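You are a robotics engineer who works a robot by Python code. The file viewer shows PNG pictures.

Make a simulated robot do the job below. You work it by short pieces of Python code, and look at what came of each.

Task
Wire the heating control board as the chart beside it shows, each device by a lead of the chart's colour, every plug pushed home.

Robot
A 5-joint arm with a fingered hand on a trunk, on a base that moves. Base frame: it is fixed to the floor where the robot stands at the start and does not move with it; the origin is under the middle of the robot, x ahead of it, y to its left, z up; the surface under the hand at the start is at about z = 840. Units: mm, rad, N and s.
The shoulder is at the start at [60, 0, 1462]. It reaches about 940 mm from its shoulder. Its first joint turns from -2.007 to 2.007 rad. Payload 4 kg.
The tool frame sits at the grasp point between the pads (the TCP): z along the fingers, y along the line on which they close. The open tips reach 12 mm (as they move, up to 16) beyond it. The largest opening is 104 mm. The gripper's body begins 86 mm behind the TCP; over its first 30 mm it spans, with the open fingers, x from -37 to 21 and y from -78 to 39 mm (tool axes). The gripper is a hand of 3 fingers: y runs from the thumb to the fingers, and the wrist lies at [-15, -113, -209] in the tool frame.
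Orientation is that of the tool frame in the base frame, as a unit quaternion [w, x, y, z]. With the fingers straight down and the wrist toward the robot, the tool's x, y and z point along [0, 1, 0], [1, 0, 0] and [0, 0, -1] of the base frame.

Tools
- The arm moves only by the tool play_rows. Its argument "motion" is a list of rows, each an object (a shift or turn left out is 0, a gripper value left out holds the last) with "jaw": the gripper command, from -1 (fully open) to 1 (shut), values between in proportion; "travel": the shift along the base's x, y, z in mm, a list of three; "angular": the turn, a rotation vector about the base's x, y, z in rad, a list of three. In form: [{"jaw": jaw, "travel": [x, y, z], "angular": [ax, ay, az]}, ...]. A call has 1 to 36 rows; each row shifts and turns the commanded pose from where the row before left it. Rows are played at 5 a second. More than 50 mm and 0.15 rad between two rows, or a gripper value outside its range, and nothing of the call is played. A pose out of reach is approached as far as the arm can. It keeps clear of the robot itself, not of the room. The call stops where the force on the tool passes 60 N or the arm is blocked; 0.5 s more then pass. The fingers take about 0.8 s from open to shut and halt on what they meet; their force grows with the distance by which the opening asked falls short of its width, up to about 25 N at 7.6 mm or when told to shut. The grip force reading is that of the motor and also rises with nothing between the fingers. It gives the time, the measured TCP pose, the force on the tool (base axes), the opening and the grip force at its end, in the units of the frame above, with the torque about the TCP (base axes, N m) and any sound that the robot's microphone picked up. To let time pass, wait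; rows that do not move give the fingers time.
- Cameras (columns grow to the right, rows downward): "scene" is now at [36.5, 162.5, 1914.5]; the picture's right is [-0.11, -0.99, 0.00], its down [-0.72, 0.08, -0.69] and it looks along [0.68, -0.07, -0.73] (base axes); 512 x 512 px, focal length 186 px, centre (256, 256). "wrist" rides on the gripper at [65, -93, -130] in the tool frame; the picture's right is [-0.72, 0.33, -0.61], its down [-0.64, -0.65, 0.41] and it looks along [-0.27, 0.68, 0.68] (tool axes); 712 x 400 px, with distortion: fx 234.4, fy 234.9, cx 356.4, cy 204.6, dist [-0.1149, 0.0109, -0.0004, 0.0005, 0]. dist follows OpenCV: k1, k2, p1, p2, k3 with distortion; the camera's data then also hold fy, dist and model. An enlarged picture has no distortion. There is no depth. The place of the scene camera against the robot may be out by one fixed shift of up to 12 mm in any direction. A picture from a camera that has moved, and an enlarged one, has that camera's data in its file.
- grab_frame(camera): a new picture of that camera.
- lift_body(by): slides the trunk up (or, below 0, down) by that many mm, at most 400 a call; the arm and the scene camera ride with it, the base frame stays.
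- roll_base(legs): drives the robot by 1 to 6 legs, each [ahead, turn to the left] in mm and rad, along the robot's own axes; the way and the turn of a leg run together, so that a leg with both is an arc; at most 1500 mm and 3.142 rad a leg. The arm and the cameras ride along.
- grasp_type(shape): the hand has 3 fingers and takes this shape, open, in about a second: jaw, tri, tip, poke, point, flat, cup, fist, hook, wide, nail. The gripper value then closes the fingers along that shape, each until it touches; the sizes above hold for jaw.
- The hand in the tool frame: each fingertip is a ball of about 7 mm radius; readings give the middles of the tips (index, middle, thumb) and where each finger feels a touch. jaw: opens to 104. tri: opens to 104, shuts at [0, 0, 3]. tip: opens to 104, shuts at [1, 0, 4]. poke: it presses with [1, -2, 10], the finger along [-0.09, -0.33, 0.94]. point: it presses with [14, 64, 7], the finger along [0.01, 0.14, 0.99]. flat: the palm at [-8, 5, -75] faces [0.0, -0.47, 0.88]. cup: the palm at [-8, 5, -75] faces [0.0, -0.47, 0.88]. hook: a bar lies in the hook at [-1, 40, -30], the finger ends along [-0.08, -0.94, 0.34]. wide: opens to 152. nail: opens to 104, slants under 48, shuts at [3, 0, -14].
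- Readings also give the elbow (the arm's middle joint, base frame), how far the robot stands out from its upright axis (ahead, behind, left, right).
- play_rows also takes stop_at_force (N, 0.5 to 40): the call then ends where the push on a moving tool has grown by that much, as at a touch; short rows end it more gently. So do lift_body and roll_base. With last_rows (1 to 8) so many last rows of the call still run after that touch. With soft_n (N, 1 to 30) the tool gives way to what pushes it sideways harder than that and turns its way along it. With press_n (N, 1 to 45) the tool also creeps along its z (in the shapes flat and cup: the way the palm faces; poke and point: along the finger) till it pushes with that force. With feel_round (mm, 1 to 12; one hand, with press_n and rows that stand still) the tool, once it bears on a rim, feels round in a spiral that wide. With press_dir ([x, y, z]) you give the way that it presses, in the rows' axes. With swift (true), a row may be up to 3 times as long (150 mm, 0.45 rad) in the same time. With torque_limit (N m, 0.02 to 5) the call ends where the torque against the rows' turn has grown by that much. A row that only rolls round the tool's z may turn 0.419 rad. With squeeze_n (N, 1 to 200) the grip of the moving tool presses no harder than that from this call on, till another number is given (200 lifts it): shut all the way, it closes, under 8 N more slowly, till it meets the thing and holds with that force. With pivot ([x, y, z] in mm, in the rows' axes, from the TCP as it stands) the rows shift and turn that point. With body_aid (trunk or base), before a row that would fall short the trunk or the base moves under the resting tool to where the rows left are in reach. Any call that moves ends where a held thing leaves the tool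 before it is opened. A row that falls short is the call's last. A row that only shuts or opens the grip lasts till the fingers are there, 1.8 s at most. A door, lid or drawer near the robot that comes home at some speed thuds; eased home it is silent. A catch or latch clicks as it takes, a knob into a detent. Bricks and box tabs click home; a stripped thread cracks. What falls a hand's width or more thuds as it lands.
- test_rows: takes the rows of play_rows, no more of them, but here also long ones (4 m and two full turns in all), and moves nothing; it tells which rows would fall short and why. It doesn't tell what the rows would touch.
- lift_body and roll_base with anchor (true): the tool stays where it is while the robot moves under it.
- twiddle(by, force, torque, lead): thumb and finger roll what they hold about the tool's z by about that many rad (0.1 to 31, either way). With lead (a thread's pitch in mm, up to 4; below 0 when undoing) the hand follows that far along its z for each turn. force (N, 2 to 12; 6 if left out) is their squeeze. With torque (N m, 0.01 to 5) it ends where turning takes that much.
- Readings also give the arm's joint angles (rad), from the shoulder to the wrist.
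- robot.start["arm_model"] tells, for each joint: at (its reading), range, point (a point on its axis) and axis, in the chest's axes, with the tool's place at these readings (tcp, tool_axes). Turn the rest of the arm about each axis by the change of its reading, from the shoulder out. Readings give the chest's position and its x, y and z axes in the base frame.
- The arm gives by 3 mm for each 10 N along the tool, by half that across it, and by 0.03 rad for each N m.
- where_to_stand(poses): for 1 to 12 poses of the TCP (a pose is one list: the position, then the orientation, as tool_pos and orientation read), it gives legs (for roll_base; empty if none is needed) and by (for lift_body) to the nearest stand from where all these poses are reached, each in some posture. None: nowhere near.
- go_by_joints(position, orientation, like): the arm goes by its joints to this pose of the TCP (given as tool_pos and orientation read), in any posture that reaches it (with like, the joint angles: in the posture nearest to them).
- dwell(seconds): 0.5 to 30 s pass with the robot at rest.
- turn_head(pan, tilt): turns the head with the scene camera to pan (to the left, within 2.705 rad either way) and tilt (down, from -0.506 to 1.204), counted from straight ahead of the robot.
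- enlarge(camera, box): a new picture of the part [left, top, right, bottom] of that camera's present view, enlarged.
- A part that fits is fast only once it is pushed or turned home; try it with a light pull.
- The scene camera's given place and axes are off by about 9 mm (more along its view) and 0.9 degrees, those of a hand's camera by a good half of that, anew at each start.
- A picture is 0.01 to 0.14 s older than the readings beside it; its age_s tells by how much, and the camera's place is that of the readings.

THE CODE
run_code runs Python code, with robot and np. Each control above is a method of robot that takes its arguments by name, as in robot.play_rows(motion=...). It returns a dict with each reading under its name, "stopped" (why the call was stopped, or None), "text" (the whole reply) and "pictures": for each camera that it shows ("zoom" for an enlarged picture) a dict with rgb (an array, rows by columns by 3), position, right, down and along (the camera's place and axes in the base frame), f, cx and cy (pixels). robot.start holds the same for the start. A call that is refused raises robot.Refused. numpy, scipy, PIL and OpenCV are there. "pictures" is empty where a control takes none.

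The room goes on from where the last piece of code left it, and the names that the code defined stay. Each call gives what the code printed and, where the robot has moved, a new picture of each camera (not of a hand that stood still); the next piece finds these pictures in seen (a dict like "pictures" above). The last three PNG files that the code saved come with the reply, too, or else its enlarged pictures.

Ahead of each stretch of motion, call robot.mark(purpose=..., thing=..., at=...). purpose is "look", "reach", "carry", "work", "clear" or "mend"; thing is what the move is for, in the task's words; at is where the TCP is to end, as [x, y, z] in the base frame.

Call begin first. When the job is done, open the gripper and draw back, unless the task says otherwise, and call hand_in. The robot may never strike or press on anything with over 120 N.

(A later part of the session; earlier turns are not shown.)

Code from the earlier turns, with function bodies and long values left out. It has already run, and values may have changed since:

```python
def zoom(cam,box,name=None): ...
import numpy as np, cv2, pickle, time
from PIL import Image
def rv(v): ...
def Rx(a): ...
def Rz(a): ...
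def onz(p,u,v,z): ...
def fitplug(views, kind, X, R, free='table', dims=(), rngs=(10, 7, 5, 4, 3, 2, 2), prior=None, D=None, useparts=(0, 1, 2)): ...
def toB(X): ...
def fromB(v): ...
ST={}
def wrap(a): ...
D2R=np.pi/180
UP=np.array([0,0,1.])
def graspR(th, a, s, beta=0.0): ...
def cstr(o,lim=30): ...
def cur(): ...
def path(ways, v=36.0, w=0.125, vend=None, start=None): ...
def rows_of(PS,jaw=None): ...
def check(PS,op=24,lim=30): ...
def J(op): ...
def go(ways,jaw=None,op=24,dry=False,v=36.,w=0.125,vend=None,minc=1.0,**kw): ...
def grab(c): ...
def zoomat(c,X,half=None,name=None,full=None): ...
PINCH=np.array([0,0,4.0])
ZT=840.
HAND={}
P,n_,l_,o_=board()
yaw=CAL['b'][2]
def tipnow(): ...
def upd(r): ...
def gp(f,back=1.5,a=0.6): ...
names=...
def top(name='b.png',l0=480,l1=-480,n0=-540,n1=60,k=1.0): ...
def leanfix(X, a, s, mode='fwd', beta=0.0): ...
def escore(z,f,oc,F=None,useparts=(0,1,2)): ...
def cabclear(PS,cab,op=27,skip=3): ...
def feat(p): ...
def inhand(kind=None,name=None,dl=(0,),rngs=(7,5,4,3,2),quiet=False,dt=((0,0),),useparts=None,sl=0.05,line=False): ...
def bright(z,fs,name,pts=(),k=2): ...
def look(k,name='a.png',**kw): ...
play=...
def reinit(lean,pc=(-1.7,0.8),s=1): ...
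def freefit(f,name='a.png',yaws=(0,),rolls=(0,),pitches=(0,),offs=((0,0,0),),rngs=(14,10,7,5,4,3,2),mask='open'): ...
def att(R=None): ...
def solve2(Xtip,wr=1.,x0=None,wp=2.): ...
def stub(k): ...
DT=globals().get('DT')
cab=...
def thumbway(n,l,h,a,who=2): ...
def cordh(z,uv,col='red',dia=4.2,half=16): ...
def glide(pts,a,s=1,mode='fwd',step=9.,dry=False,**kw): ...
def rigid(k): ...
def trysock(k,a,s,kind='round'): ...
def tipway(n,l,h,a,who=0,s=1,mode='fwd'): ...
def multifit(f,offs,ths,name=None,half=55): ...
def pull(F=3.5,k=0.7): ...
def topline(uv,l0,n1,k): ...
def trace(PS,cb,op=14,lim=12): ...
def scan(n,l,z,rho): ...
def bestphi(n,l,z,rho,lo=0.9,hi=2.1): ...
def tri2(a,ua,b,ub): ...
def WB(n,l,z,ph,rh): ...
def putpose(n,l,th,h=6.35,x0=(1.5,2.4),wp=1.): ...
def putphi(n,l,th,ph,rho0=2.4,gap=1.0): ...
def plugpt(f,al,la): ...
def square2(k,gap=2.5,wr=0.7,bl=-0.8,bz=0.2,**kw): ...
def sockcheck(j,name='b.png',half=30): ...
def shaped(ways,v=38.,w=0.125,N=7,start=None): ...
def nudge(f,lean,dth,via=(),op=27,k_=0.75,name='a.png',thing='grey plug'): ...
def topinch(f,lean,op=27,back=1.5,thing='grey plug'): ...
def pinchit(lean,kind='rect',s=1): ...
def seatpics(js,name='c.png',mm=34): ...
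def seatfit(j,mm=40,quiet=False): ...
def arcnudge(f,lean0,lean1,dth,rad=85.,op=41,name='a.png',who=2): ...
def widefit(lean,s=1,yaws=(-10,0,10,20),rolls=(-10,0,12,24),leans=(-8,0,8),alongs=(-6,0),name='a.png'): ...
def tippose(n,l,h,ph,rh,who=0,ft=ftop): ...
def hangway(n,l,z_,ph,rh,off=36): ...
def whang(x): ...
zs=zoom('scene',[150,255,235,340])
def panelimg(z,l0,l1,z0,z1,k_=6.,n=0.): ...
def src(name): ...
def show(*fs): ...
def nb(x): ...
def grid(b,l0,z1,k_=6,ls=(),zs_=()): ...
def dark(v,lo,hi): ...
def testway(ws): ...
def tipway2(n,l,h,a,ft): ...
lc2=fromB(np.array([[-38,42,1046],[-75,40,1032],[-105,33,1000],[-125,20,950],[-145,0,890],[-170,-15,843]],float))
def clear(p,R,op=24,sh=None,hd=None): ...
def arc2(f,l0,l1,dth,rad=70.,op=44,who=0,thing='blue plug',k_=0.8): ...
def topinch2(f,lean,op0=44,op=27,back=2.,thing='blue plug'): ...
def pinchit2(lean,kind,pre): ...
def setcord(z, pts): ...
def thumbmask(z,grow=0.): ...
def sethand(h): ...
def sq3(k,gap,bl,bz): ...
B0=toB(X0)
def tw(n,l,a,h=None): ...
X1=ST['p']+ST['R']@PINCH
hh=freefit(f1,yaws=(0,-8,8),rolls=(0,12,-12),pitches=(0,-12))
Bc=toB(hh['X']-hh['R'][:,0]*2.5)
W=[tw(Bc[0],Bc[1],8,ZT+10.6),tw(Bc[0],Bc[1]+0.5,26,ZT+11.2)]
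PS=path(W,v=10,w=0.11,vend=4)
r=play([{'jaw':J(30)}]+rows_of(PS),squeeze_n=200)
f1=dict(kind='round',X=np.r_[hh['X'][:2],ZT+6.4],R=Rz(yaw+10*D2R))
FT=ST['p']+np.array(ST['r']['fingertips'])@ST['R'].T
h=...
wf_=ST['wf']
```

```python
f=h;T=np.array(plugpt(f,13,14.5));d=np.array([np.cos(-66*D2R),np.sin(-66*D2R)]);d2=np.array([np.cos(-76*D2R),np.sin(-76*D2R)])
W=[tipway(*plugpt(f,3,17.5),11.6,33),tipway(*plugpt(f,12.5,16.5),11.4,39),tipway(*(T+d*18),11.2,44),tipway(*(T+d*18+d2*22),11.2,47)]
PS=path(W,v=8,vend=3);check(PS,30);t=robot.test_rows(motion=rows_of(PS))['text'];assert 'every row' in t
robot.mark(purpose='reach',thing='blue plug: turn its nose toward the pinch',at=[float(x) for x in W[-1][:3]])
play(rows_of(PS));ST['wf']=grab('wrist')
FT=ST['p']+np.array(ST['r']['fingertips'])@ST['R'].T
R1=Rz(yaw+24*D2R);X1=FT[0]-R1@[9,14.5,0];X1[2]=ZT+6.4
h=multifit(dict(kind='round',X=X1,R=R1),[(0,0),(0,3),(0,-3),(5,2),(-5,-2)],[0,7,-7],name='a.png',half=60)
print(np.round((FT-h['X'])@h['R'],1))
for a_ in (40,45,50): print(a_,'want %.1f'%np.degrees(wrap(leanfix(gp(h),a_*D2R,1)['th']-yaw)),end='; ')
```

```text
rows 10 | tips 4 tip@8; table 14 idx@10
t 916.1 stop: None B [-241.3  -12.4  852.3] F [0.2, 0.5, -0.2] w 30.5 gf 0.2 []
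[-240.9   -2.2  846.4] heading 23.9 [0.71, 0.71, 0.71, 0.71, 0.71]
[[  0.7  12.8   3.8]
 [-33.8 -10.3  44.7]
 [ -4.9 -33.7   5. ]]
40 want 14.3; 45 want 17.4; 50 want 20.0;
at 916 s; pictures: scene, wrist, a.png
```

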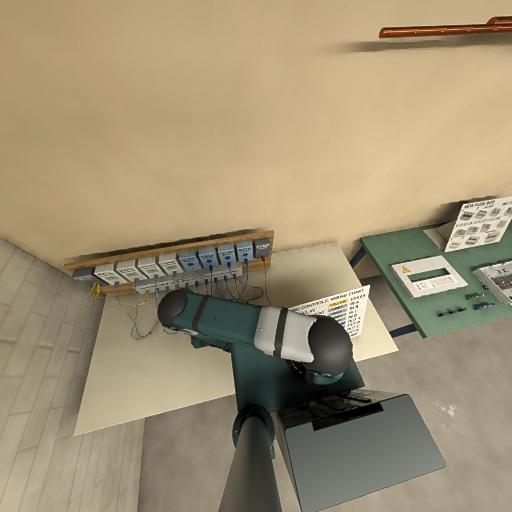

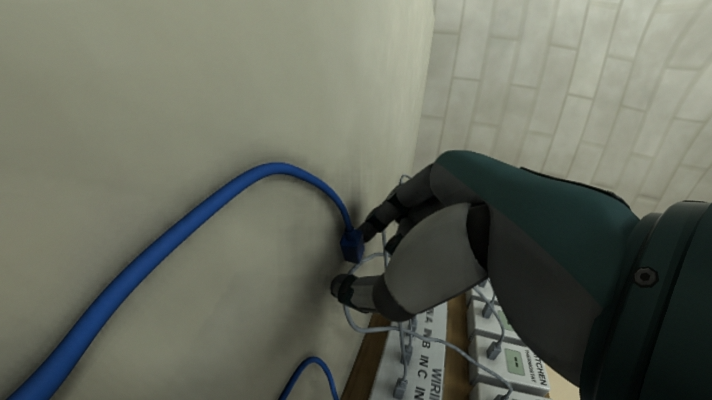

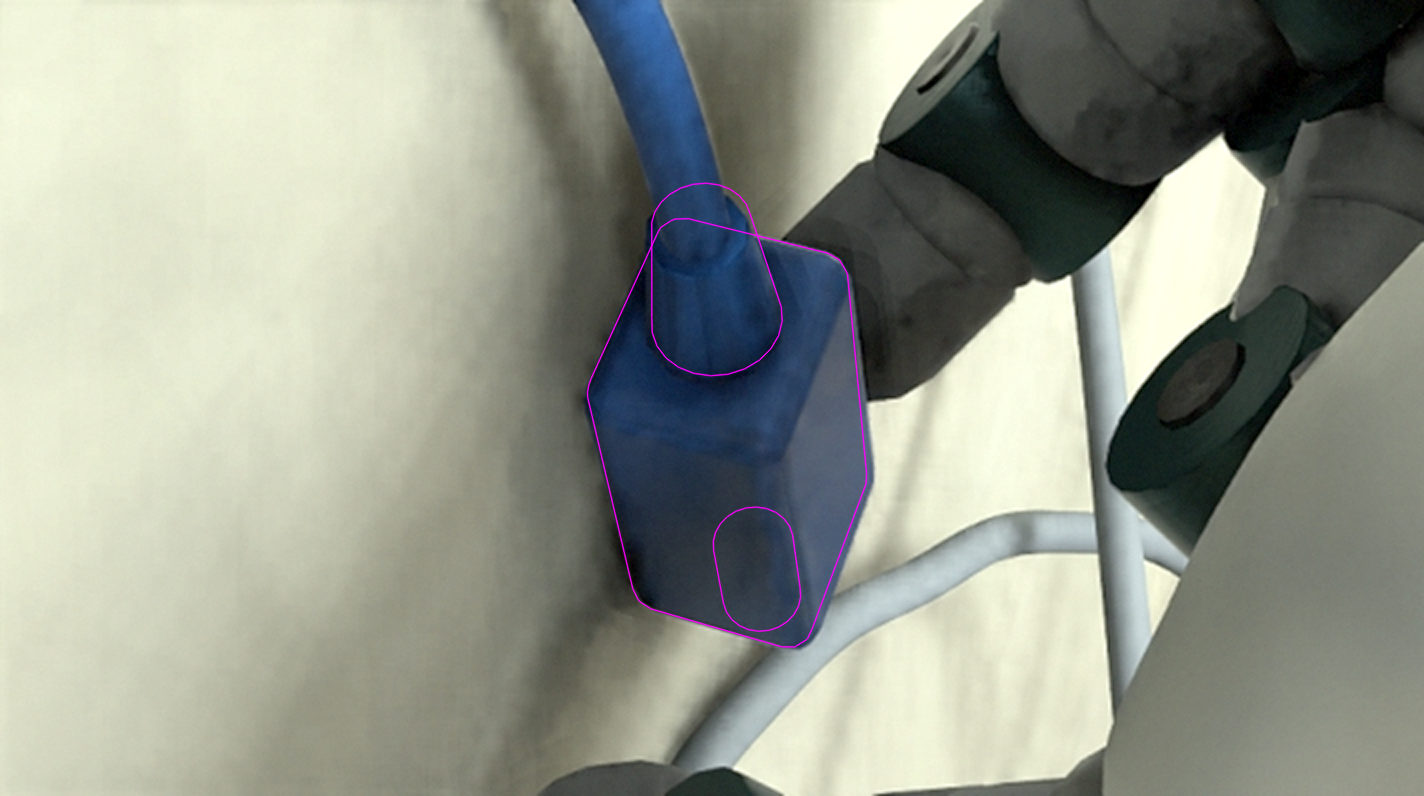

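```python
robot.mark(purpose='reach',thing='blue plug: pinch',at=[float(x) for x in ST['p']])
r=play([{'jaw':J(22)},{'jaw':1.0},{},{}],squeeze_n=200);print(r['fingertips'])
HAND['kind']='round';reinit(47,(-1.5,1.2),1);ST['wf']=grab('wrist');inhand(dt=DT,dl=(-6,0,6));bright(HAND['z'],[HAND['f']],'a.png')
```

```text
t 917.8 stop: None B [-241.3  -12.4  852.3] F [-0.3, -0.1, -0.6] w 17.0 gf 25.0 ['mean force: [0.05, -0.11, 0.01]', 'touch: [[0.8, 7.6, 2.4], -, [0.5, -7.4, 0.5]]']
[[1.3, 11.1, 2.8], [-8.7, -3.3, -56.8], [-0.2, -12.0, 1.2]]
inhand t [ 3.8 -0.4  3.9] pinch at [0.8 3.7] lean 47.3 yaw 3.5 roll 2.1 off line 3.8 -3.3 sep 23.2 scores [0.51, 0.19, 0.91, 0.23, 0.91, 0.29, 0.17, 0.35, 0.23, 0.91, 0.28, 0.28, 0.32, 0.22, 0.45]
at 918 s; pictures: scene, wrist, a.png
```

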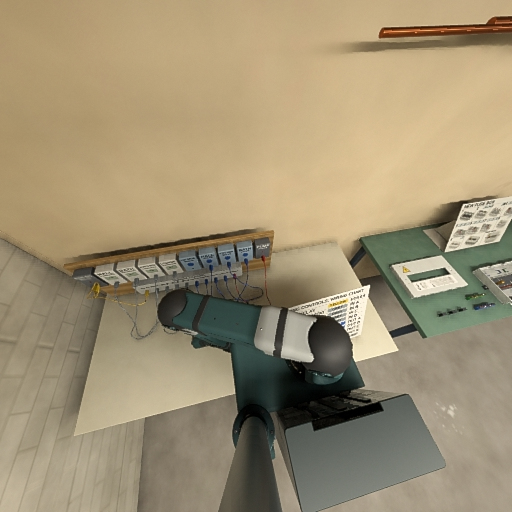

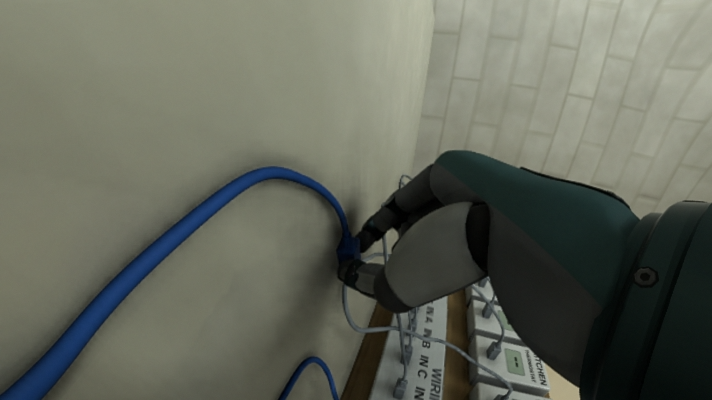

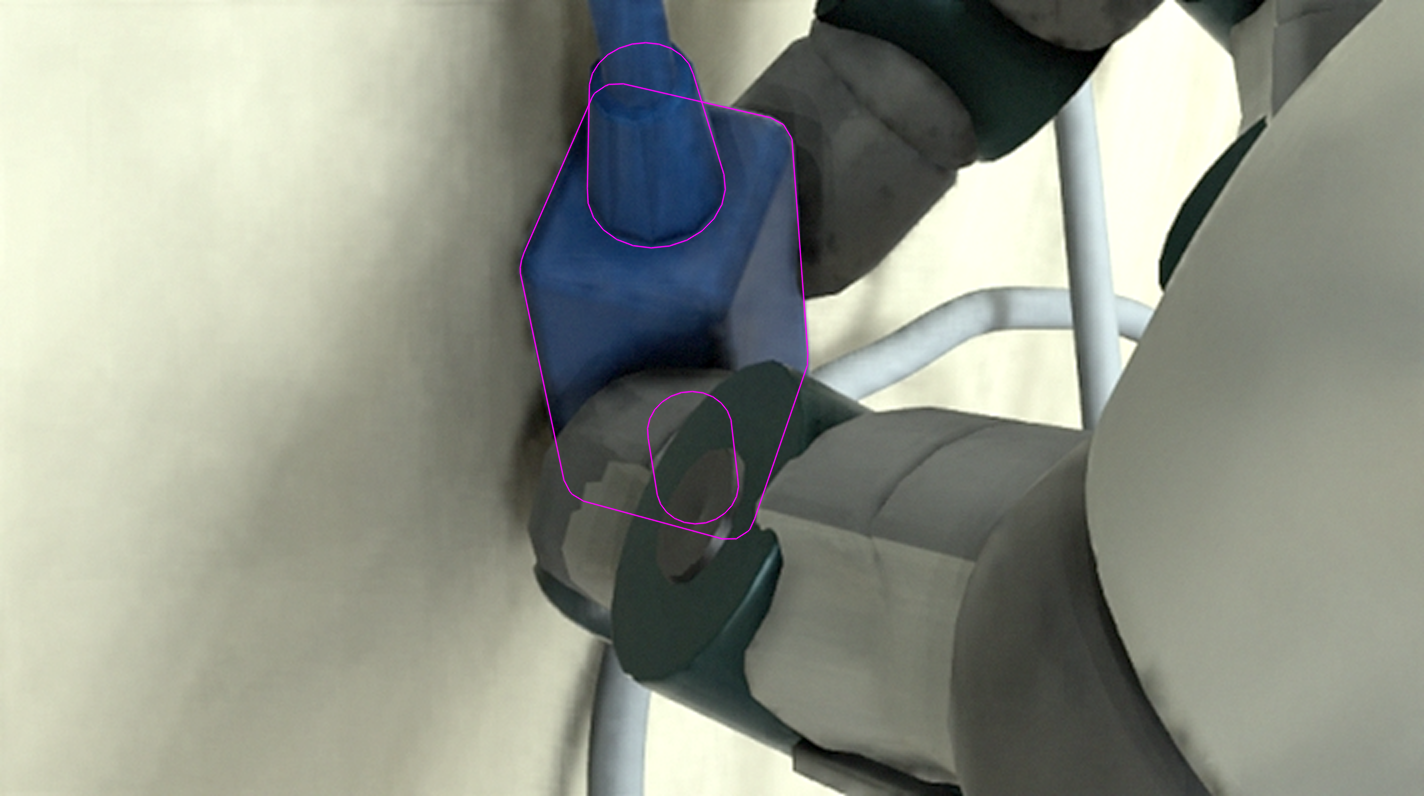

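```python
fw=(ST['R']@HAND['M'])[:,0];sd=np.cross(UP,fw);dv=-fw*2.2-sd*3.5
robot.mark(purpose='reach',thing='blue plug: pinch 2 mm lower',at=[float(x) for x in ST['p']+dv-UP*2.2])
r=play([{'jaw':J(23)},{'travel':[float(v) for v in dv/2-UP*1.1]},{'travel':[float(v) for v in dv/2-UP*1.1]},{}]);print(r['fingertips'])
r=play([{'jaw':1.0},{},{}],squeeze_n=200);print(r['fingertips'])
reinit(47,(-1.5,1.5),1);ST['wf']=grab('wrist');inhand(dt=DT,dl=(-6,0,6));bright(HAND['z'],[HAND['f']],'a.png')
```

```text
t 919.7 stop: None B [-242.5  -14.6  850.7] F [-0.4, -0.1, 0.7] w 22.9 gf 0.1 []
[[1.2, 14.2, 3.1], [-7.5, -4.4, -58.7], [0.1, -15.8, 2.1]]
t 920.8 stop: None B [-243.1  -17.1  851.3] F [-0.7, -0.9, 0.8] w 13.3 gf 11.1 ['mean force: [-0.3, -0.1, 0.95]', 'touch: [[1.5, 7.8, 4.4], -, [0.7, -6.3, 2.1]]']
[[1.2, 12.0, 4.6], [-9.0, -2.5, -50.2], [0.1, -11.8, 2.0]]
inhand t [0.5 0.3 4.3] pinch at [-0.8  0.6] lean 46.5 yaw -0.4 roll 0.6 off line 2.3 -5.6 sep 24.0 scores [0.64, 0.73, 0.49, 0.92, 0.19, 0.92, 0.91, 0.74, 0.92, 0.51, 0.92, 0.91, 0.91, 0.54, 0.61]
at 921 s; pictures: scene, wrist, a.png
```

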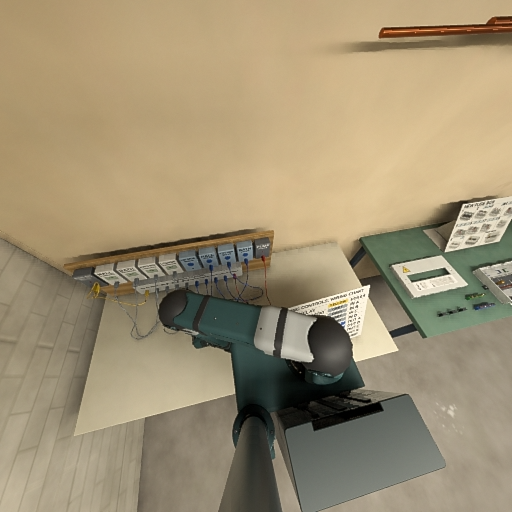

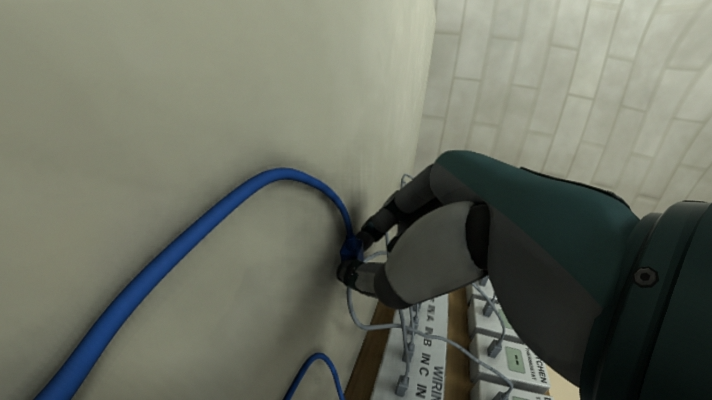

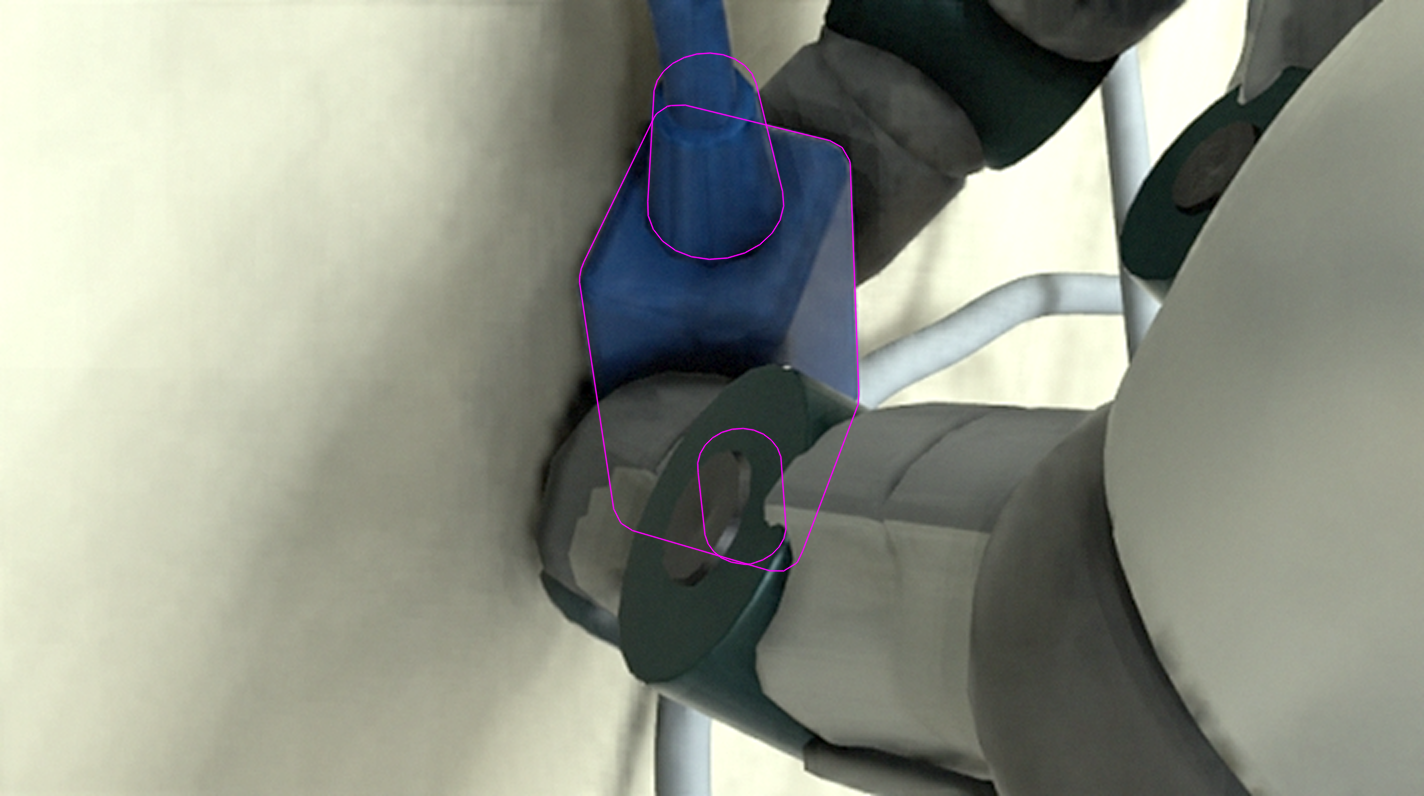

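```python
k=5
x,R=solve2(P[k]-n_*13,0.0,x0=np.r_[P[k]-n_*40,0.7,-1.2]);print(toB(x[:3]),x[3:],att(R))
c=cur();print(c[3:])
W=[c+np.r_[2,0,10,0,0],WB(-212,-14,895,0.68,-1.08),WB(-178,-20,960,0.76,-1.12),WB(-140,-32,1025,0.74,-1.16),WB(-90,-41,1052,x[3],x[4]),x]
PS=path(W,v=32,vend=6);b_=check(PS,14);t=robot.test_rows(motion=rows_of(PS))['text'];print(t[:60])
for nm in ('cab','ocab','lc2','kcab'):
    print('  ',nm);trace(PS,globals()[nm],14,12)
for cb in (cab,lc2):
    tt=np.linspace(0,len(cb)-1,80);Cb=np.array([np.interp(tt,range(len(cb)),cb[:,j]) for j in range(3)]).T
    print('pin to cord',[round(float(np.linalg.norm(Cb-(p_+R_@HAND['tip']),axis=1).min())) for p_,R_ in PS])
print([round(clear(p_,R_,14)['trunk'][0]) for p_,R_ in PS])
```

```text
[ -39.41  -41.84 1049.46] [ 0.67 -1.17] [-0.   0.  -8.1]
[ 0.58 -1.06]
rows 13 | dev 29 tip@13; tips 14 tip@1; table 24 idx@1; trunk 20 wrist@3
every row is in reach
fingertips at the last pose, as now be
   cab
   ocab
   lc2
   kcab
pin to cord [48, 46, 47, 55, 65, 71, 74, 74, 74, 78, 79, 82, 85, 88]
pin to cord [49, 49, 42, 36, 37, 42, 50, 60, 70, 78, 82, 84, 86, 88]
[35, 32, 48, 20, 35, 47, 94, 101, 111, 123, 140, 154, 163, 169]
at 921 s; pictures: scene, wrist
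```

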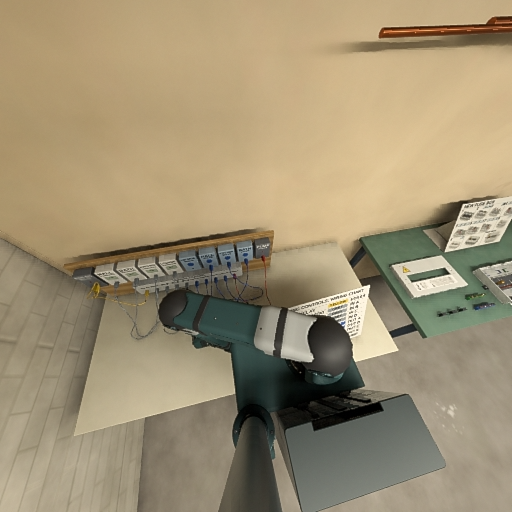

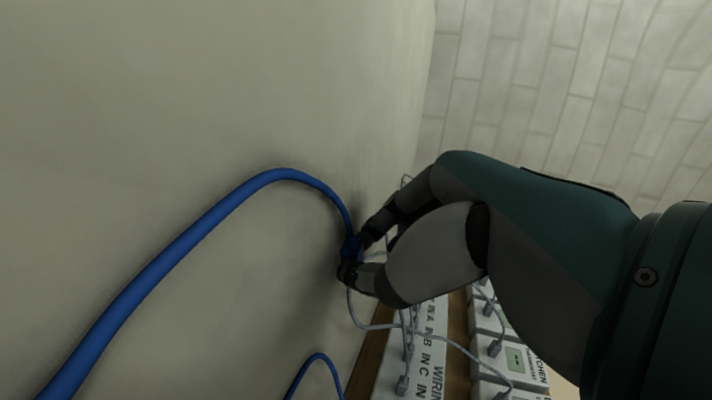

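```python
robot.mark(purpose='carry',thing='blue plug to the lounge valve',at=[float(v) for v in x[:3]])
play(rows_of(PS));ST['wf']=grab('wrist');e=look(k,dt=DT,dl=(-5,0,5))
za=zoomat('wrist',fromB([0,-68,1068]),half=95,full=ST['wf'])
ims=[grid(nb(panelimg(v,0,-120,1015,1145)),0,1145,ls=(-42,),zs_=(1046,)) for v in (zs,za)]
Image.fromarray(np.hstack(ims)).save('b.png')
```

```text
t 923.9 stop: None B [ -40.3  -40.2 1048.6] F [-0.1, 0.2, 0.0] w 10.8 gf 10.8 ['touch: [[1.6, 5.5, 3.1], -, [1.3, -8.9, 2.8]]']
wrist no sockets
inhand t [-0.8  0.4  6.6] pinch at [-3.8  2.9] lean 29.2 yaw -2.0 roll -2.2 off line 1.1 -6.2 sep 21.8 scores [0.27, 0.27, 0.27, 0.35, 0.91, 0.39, 0.35, 0.24, 0.35, 0.4, 0.33, 0.32, 0.26, 0.25, 0.38]
tip-socket n,l,z [-11.84   1.64   6.33] | yaw,pitch,roll [ 0.7 17.4 -5. ]
at 928 s; pictures: scene, wrist, a.png, b.png
```

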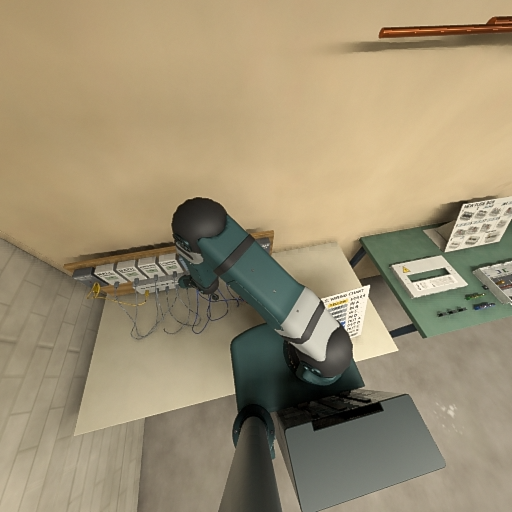

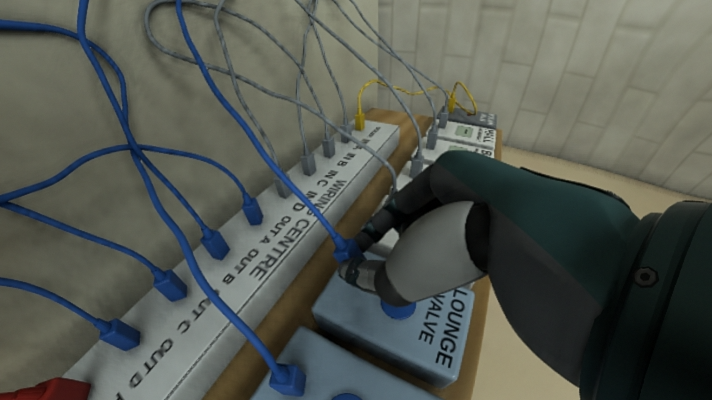

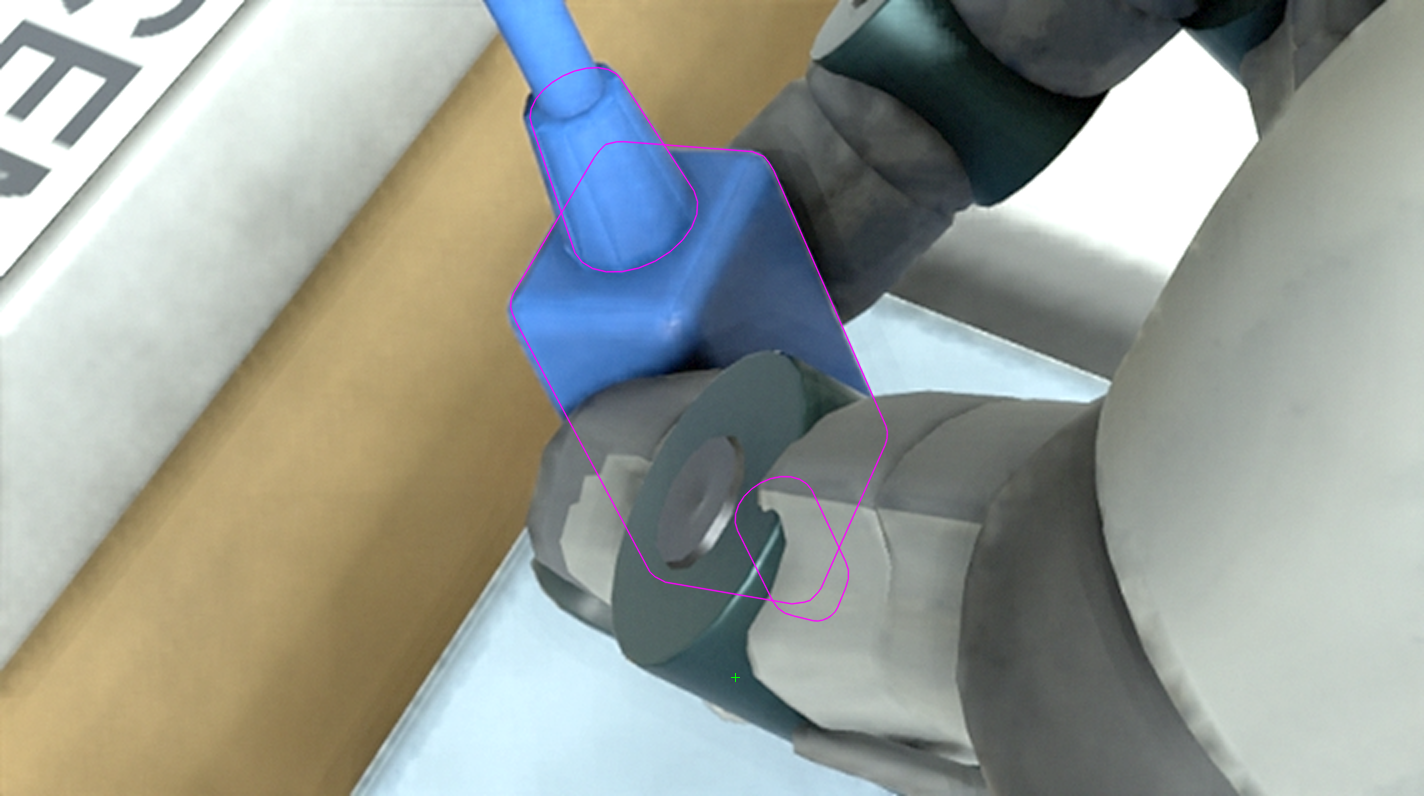

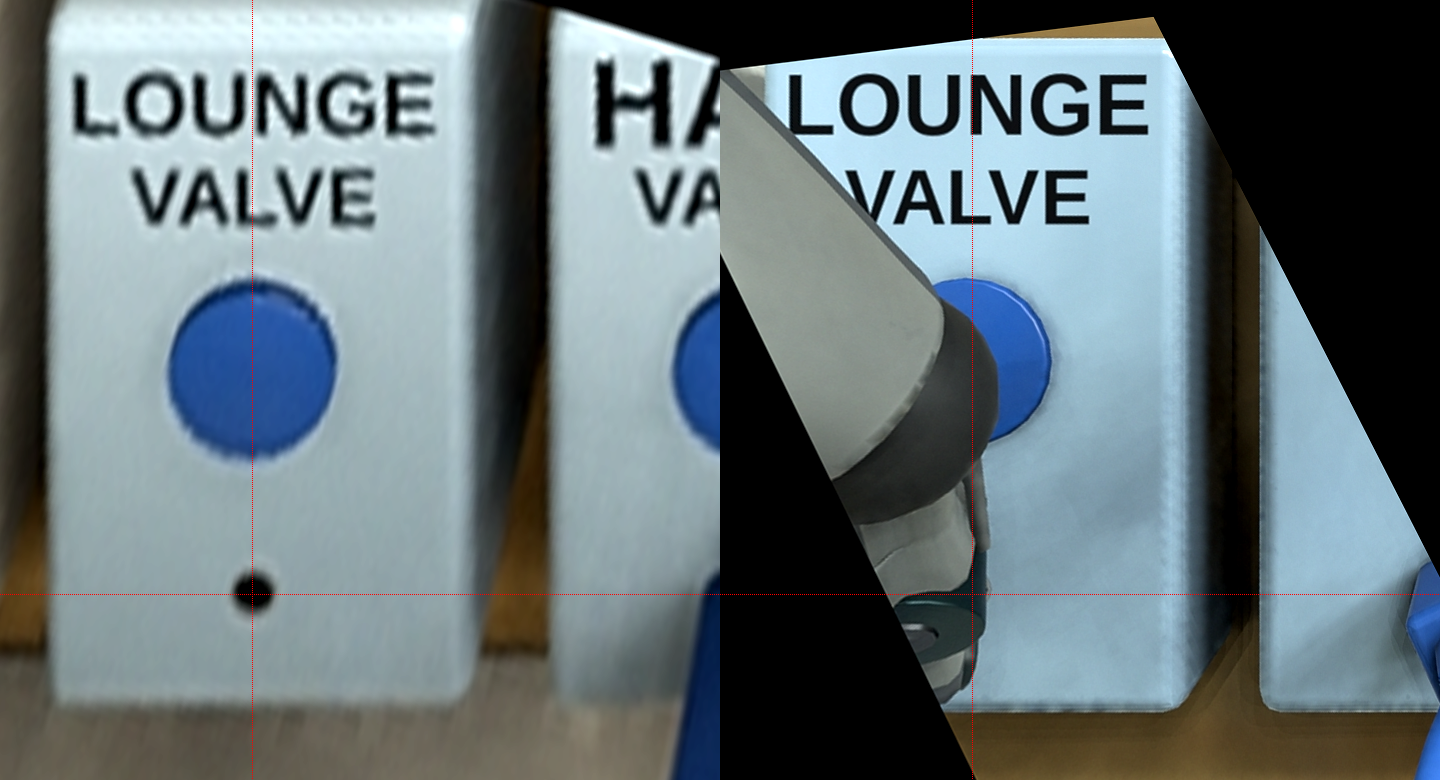

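```python
hw=widefit(29,1,yaws=(-4,2),rolls=(-4,3),leans=(-4,0,4),alongs=(-4,-1))
print(ST['r']['fingertips'],att());e=tipnow()-P[k];print(np.round([e@n_,e@l_,e[2]],2))
x,R=solve2(P[k]-n_*4,0.0);print(toB(x[:3]),x[3:],att(R),cstr(clear(x[:3],R,14),20))
x2,R2=solve2(P[k]+n_*10,0.0);print(cstr(clear(x2[:3],R2,14),20))
for j in (4,6): print(names[j],cabclear([(x2[:3],R2)],rigid(j),14,0),cabclear([(x2[:3],R2)],stub(j),14,0))
```

```text
sc 0.45 pinch at [-3.4 -0.2  4.3] lean 16.5 yaw -3.9 roll -1.2
sc 0.40 pinch at [-6.9 -0.2  1.3] lean 32.1 yaw -6.5 roll -9.0
sc 0.40 pinch at [-4.9 -0.2 -0.5] lean 29.3 yaw -0.4 roll 38.7
sc 0.40 pinch at [-5.2 -0.2 -0.3] lean 30.2 yaw -1.2 roll 42.1
[[0.9, 11.1, 3.2], [-9.4, -2.1, -58.7], [1.2, -10.6, 1.3]] [ 0.3 30.2 -5.2]
[-13.37   1.3   10.87]
[ -30.65  -39.16 1052.21] [ 1.32 -1.06] [ -0.    0.  -27.9] dev 17 mid
dev 3 mid
LOUNGE THERMOSTAT (np.float64(27.2), 'idx', 0) (np.float64(27.2), 'idx', 0)
HALL VALVE (np.float64(66.5), 'tip', 0) (np.float64(66.5), 'tip', 0)
at 931 s; pictures: a.png
```

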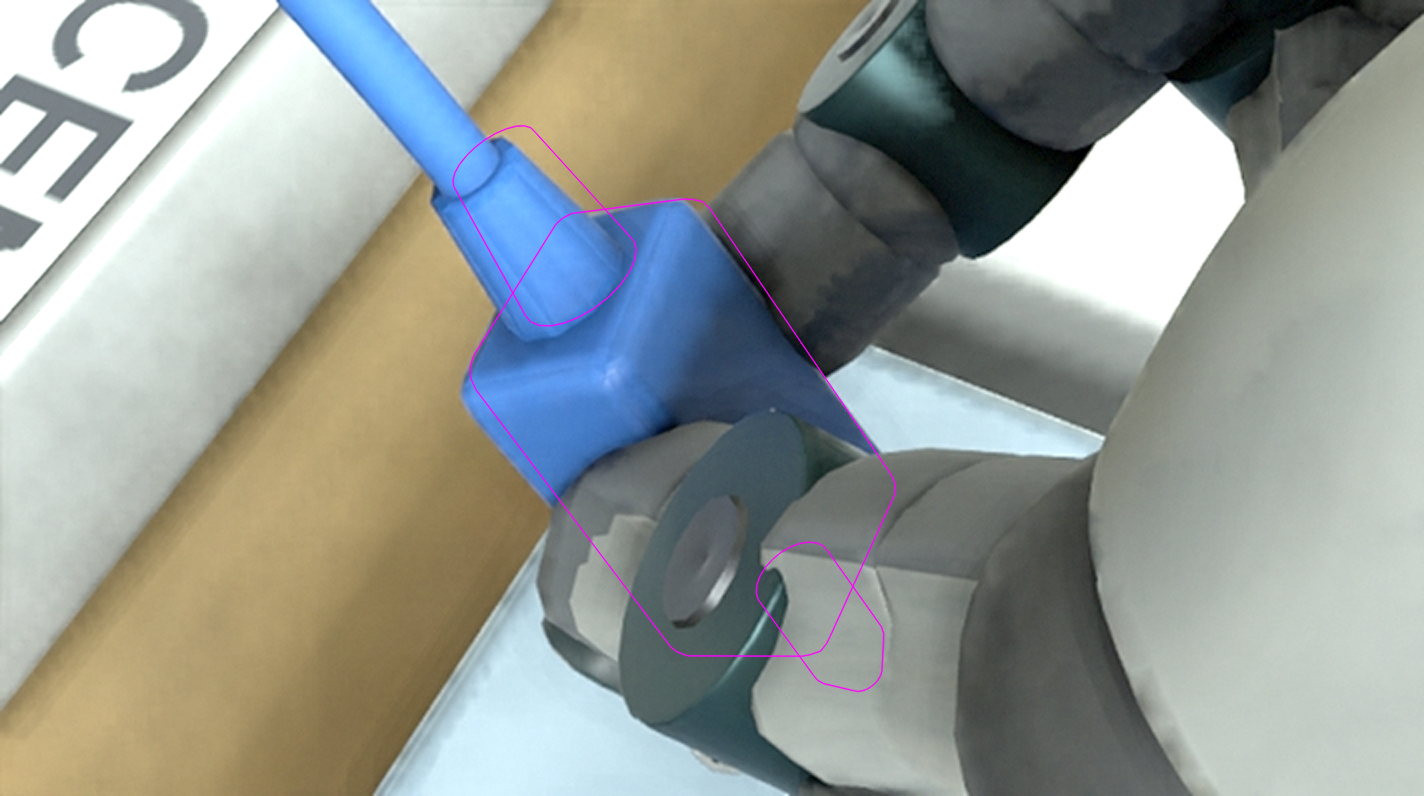

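```python
ST['wf']=grab('wrist');ft=np.array(ST['r']['fingertips']);tm=(ft[0]+ft[2])/2
z_=zoomat('wrist',ST['p']+ST['R']@tm,half=70,full=ST['wf']);bright(z_,[],'a.png');Image.fromarray(ST['wf']['rgb']).save('b.png')
```

```text
at 933 s; pictures: a.png, b.png
```

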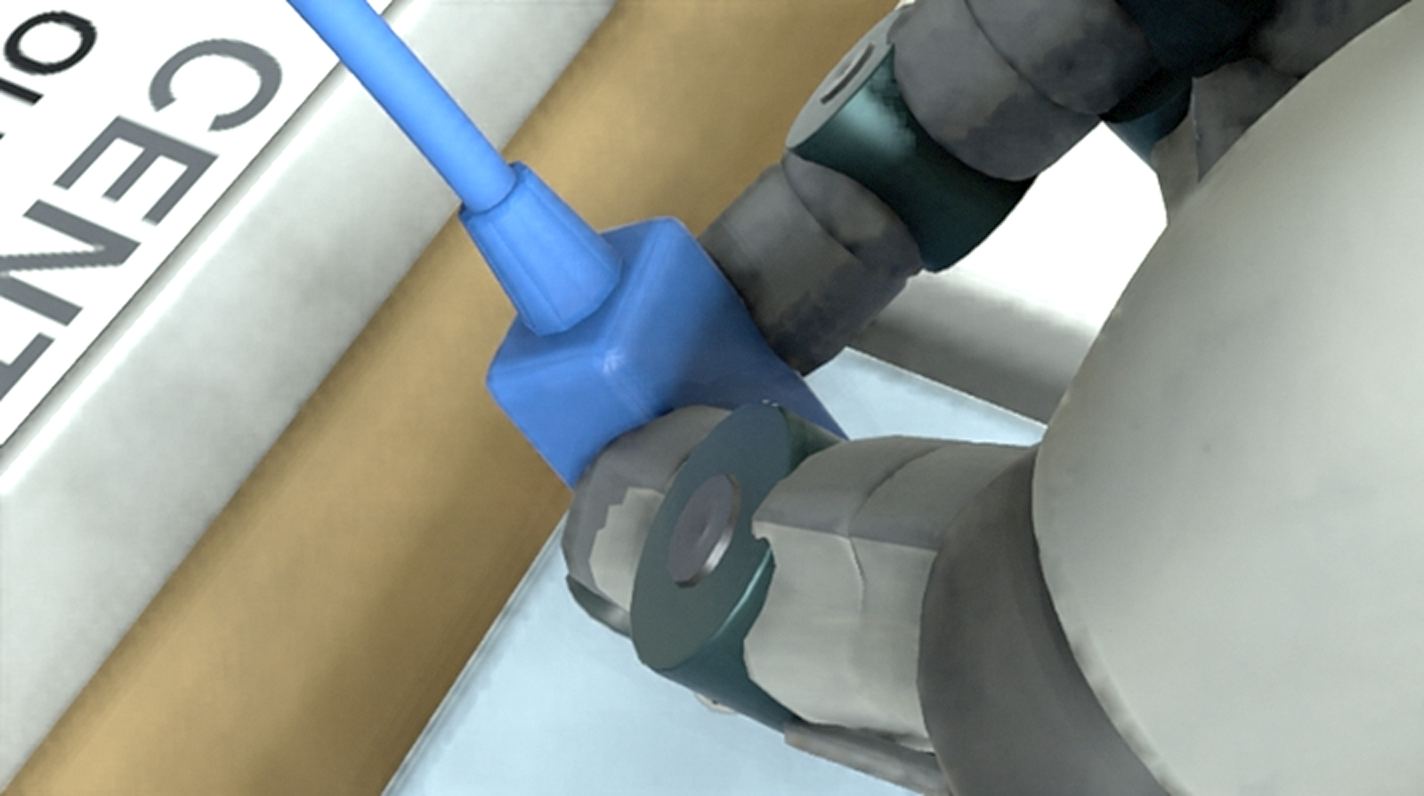

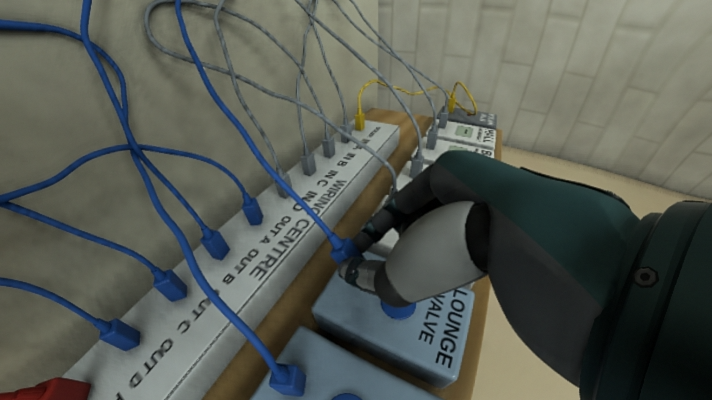

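```python
zA_=z_;oc=thumbmask(z_);F=feat(z_);p,R=ST['p'],ST['R'];out=[]
for ya in (-6,0):
  for ro in (-6,4):
    for le in (6,12,18):
      for al,hz in ((-3,3),(-2,5),(0,3)):
        M=graspR(0,le*D2R,1).T@Rz(ya*D2R)@Rx(-ro*D2R);t=tm-M@[al,0,hz]
        h=fitplug([(z_,oc)],'round',p+R@t,R@M,free='all',rngs=(10,6,4,2),useparts=(0,2),prior=lambda X,Q:np.r_[(((p+R@tm-X)@Q)[1]+0.2)/0.3,((p+R@tm-X)@Q)[[0,2]]/8]);h['sc']=escore(z_,h,oc,F,(0,2));out.append(h)
out.sort(key=lambda h:-h['sc'])
for h in out[:5]:
    M=R.T@h['R'];tp=h['X']+h['R'][:,0]*23.65-P[k];print('sc %.2f pinch at'%h['sc'],np.round((p+R@tm-h['X'])@h['R'],1),'lean %.1f yaw %.1f roll %.1f'%(np.degrees(np.arctan2(M[2,0],abs(M[0,0]))),np.degrees(np.arcsin(M[1,0])),np.degrees(np.arcsin(M[1,2]))),np.round([tp@n_,tp@l_,tp[2]],1))
h=out[0];print(np.round((p+ft@R.T-h['X'])@h['R'],1))
z2_=zoomat('wrist',ST['p']+ST['R']@tm,half=70,full=ST['wf']);bright(z2_,[h],'a.png')
```

```text
sc 0.95 pinch at [-0.9  2.2  2.8] lean 11.2 yaw -4.9 roll 6.3 [-17.6  -1.4  13.3]
sc 0.95 pinch at [-0.9  2.2  2.8] lean 11.2 yaw -4.9 roll 6.4 [-17.6  -1.4  13.3]
sc 0.95 pinch at [-0.9  2.2  2.8] lean 11.2 yaw -4.9 roll 6.3 [-17.6  -1.4  13.3]
sc 0.95 pinch at [-0.9  2.2  2.8] lean 11.2 yaw -4.9 roll 6.3 [-17.6  -1.4  13.4]
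sc 0.95 pinch at [-0.9  2.2  2.8] lean 11.2 yaw -4.9 roll 6.3 [-17.6  -1.4  13.3]
[[-1.5 13.   3.1]
 [-2.3 -7.1 64. ]
 [-0.3 -8.7  2.5]]
at 933 s; pictures: a.png
```

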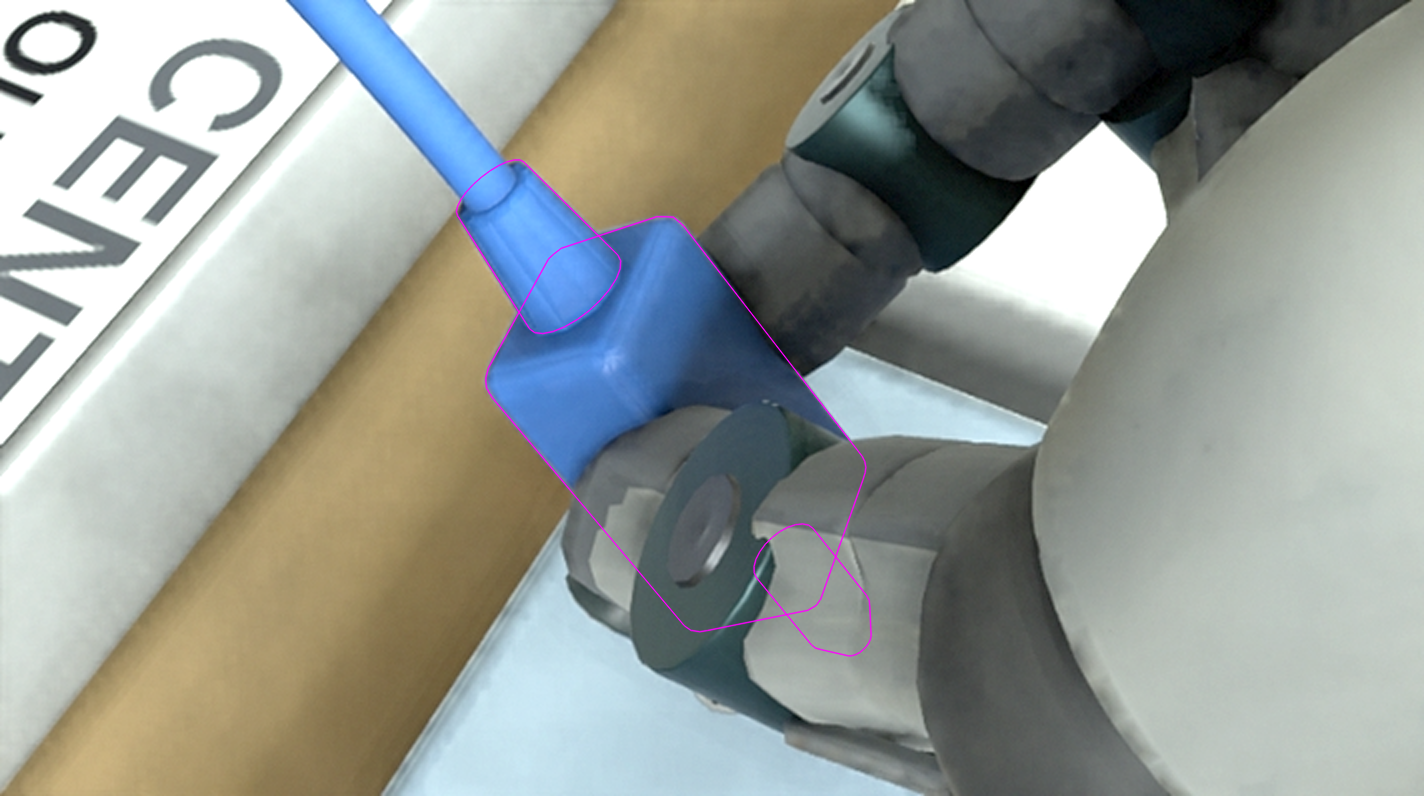

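```python
r=upd(robot.dwell(seconds=0.6));print(r['text'][:520])
ST['wf']=grab('wrist')
zq=zoom('scene',[170.,265.,255.,350.]);Image.fromarray(cv2.resize(zq['rgb'],None,fx=2,fy=2,interpolation=cv2.INTER_CUBIC)).save('b.png')
```

```text
time_s: 933.6
tool_pos: [853.1, -3.4, 1048.8]
orientation: [0.397, -0.081, 0.913, -0.035]
contact_force: [-0.1, 0.0, 0.6]
mean force: [0.35, 0.18, 0.15]
torque: [0.03, 0.02, 0.02]
grip_width: 10.7
gripper_force: 11.0
shape: tip
fingertips: [[1.0, 10.9, 4.1], [-9.4, -2.1, -58.7], [1.3, -9.9, 1.8]]
touch: [[1.3, 6.8, 2.9], -, [0.3, -8.1, 2.6]]
joint angles: [-0.75, 0.899, 0.0, 2.105, 0.0, -0.761, -1.169]
elbow: [668.5, -179.0, 1562.6]
trunk travel left (down, up): [-895.0, 95.0]
robot x, y, heading: [419.2, -403.6, 0
at 934 s; pictures: scene, wrist, b.png
```

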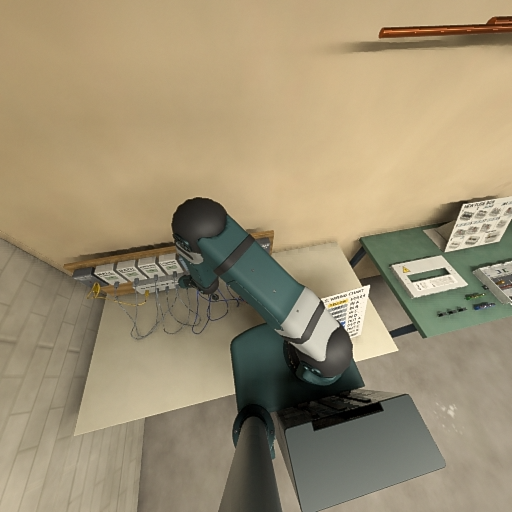

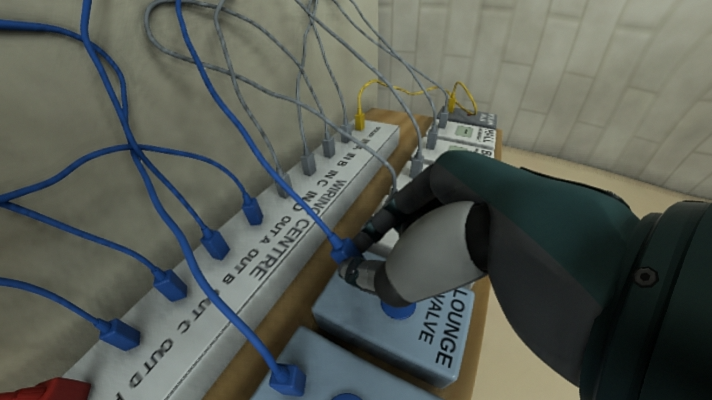

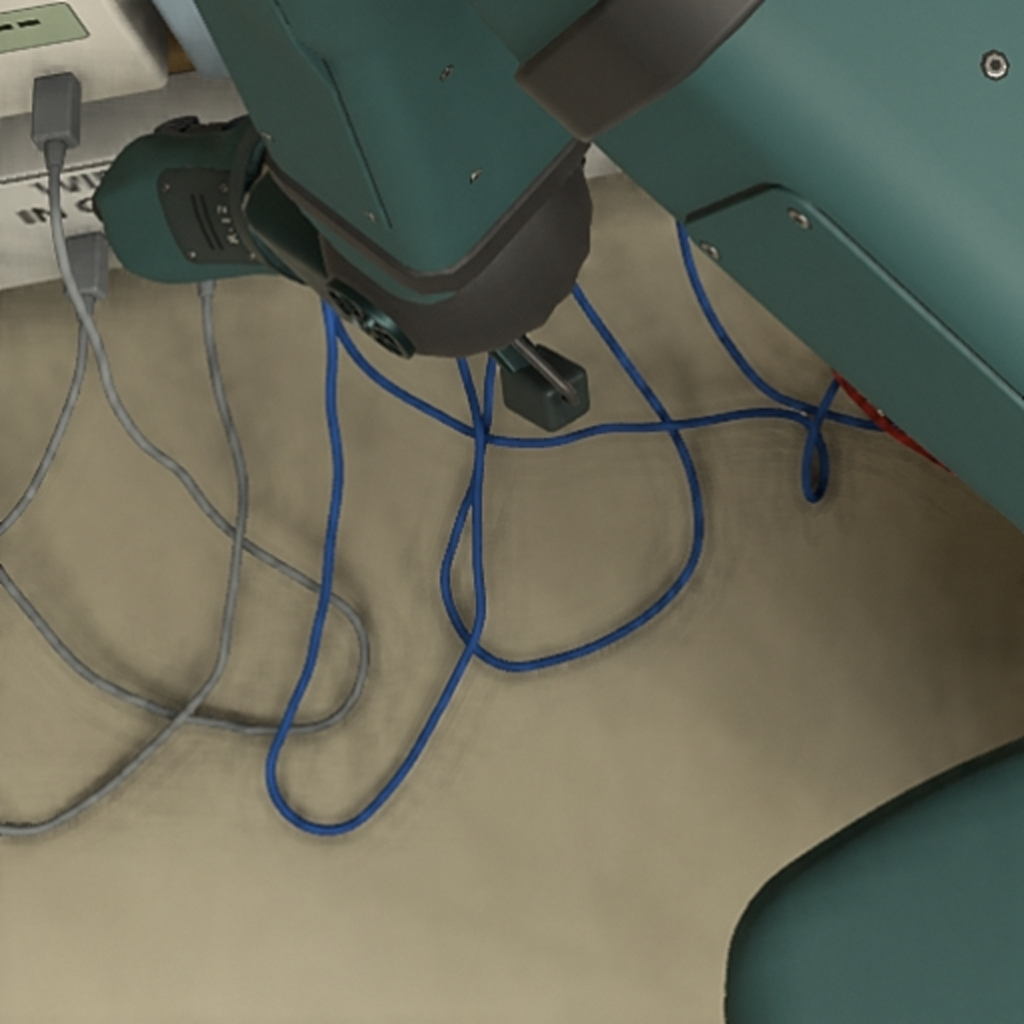

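```python
TM=np.array([1.0,-1.3,2.8])
def pfit(M0=None,t0=None,leans=(0,),name='a.png',sy=0.4,offs=((0,0),)):
    p,R=ST['p'],ST['R'];M0=HAND['M'] if M0 is None else M0;t0=HAND['t'] if t0 is None else t0
    z=zoomat('wrist',p+R@TM,half=64,full=ST['wf']);oc=thumbmask(z);F=feat(z);out=[]
    for d in leans:
      for o in offs:
        Q=rv(M0[:,1]*d*D2R);M=Q@M0;t=TM+Q@(t0-TM)+M@[o[0],0,o[1]]
        h=fitplug([(z,oc)],'round',p+R@t,R@M,free='all',rngs=(10,6,4,2),useparts=(0,2),prior=lambda X,Q:np.r_[(((p+R@TM-X)@Q)[1])/sy*0.3,((p+R@TM-X)@Q)[[0,2]]/8]);h['sc']=escore(z,h,oc,F,(0,2));out.append(h)
    h=max(out,key=lambda h:h['sc']);sethand(h);HAND['z']=z;M=HAND['M'];e=tipnow()-P[k]
    print('sc %.2f pinch at'%h['sc'],np.round((p+R@TM-h['X'])@h['R'],1),'lean %.1f yaw %.1f roll %.1f'%(np.degrees(np.arctan2(M[2,0],abs(M[0,0]))),np.degrees(np.arcsin(M[1,0])),np.degrees(np.arcsin(M[1,2]))),'| tip',np.round([e@n_,e@l_,e[2]],2),'att',att(),'Y.n %.1f'%np.degrees(h['R'][:,1]@n_),[round(o['sc'],2) for o in out])
    if name: bright(z,[h],name,pts=[P[k]])
    return e
sethand(out[0]);e=pfit(leans=(-3,0,3))
def regvalve(name='b.png'):
    za=zoomat('wrist',fromB([0,-55,1095]),half=90,full=ST['wf']);b=panelimg(za,0,-120,1015,1145);g_=b.astype(float).sum(2)
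    sub=g_[160:235,250:400];m=(sub<np.percentile(sub,80)*0.5)&(sub>0);xs=np.where(m.sum(0)>2)[0];E_=m[:,xs.max()-30:xs.max()+1];ys=np.where(E_.sum(1)>5)[0]
    print('VALVE right end %.1f rows %.1f %.1f'%(250+xs.max()+0.5,160+ys.min()-0.5,160+ys.max()+0.5))
    if name: Image.fromarray(grid(nb(b),0,1145,ls=(-42,),zs_=(1046,))).save(name)
    return np.array([(374.5-(250+xs.max()+0.5))/6,(198.5-(160+(ys.min()+ys.max())/2))/6+0.3])
print(regvalve())
```

```text
sc 0.95 pinch at [0.1 0.3 2.5] lean 11.4 yaw -4.7 roll 7.3 | tip [-18.37  -1.13  12.63] att [  0.1  35.3 -13.2] Y.n 7.4 [0.95, 0.95, 0.95]
VALVE right end 364.5 rows 174.5 227.5
[ 1.67 -0.12]
at 934 s; pictures: a.png, b.png
```

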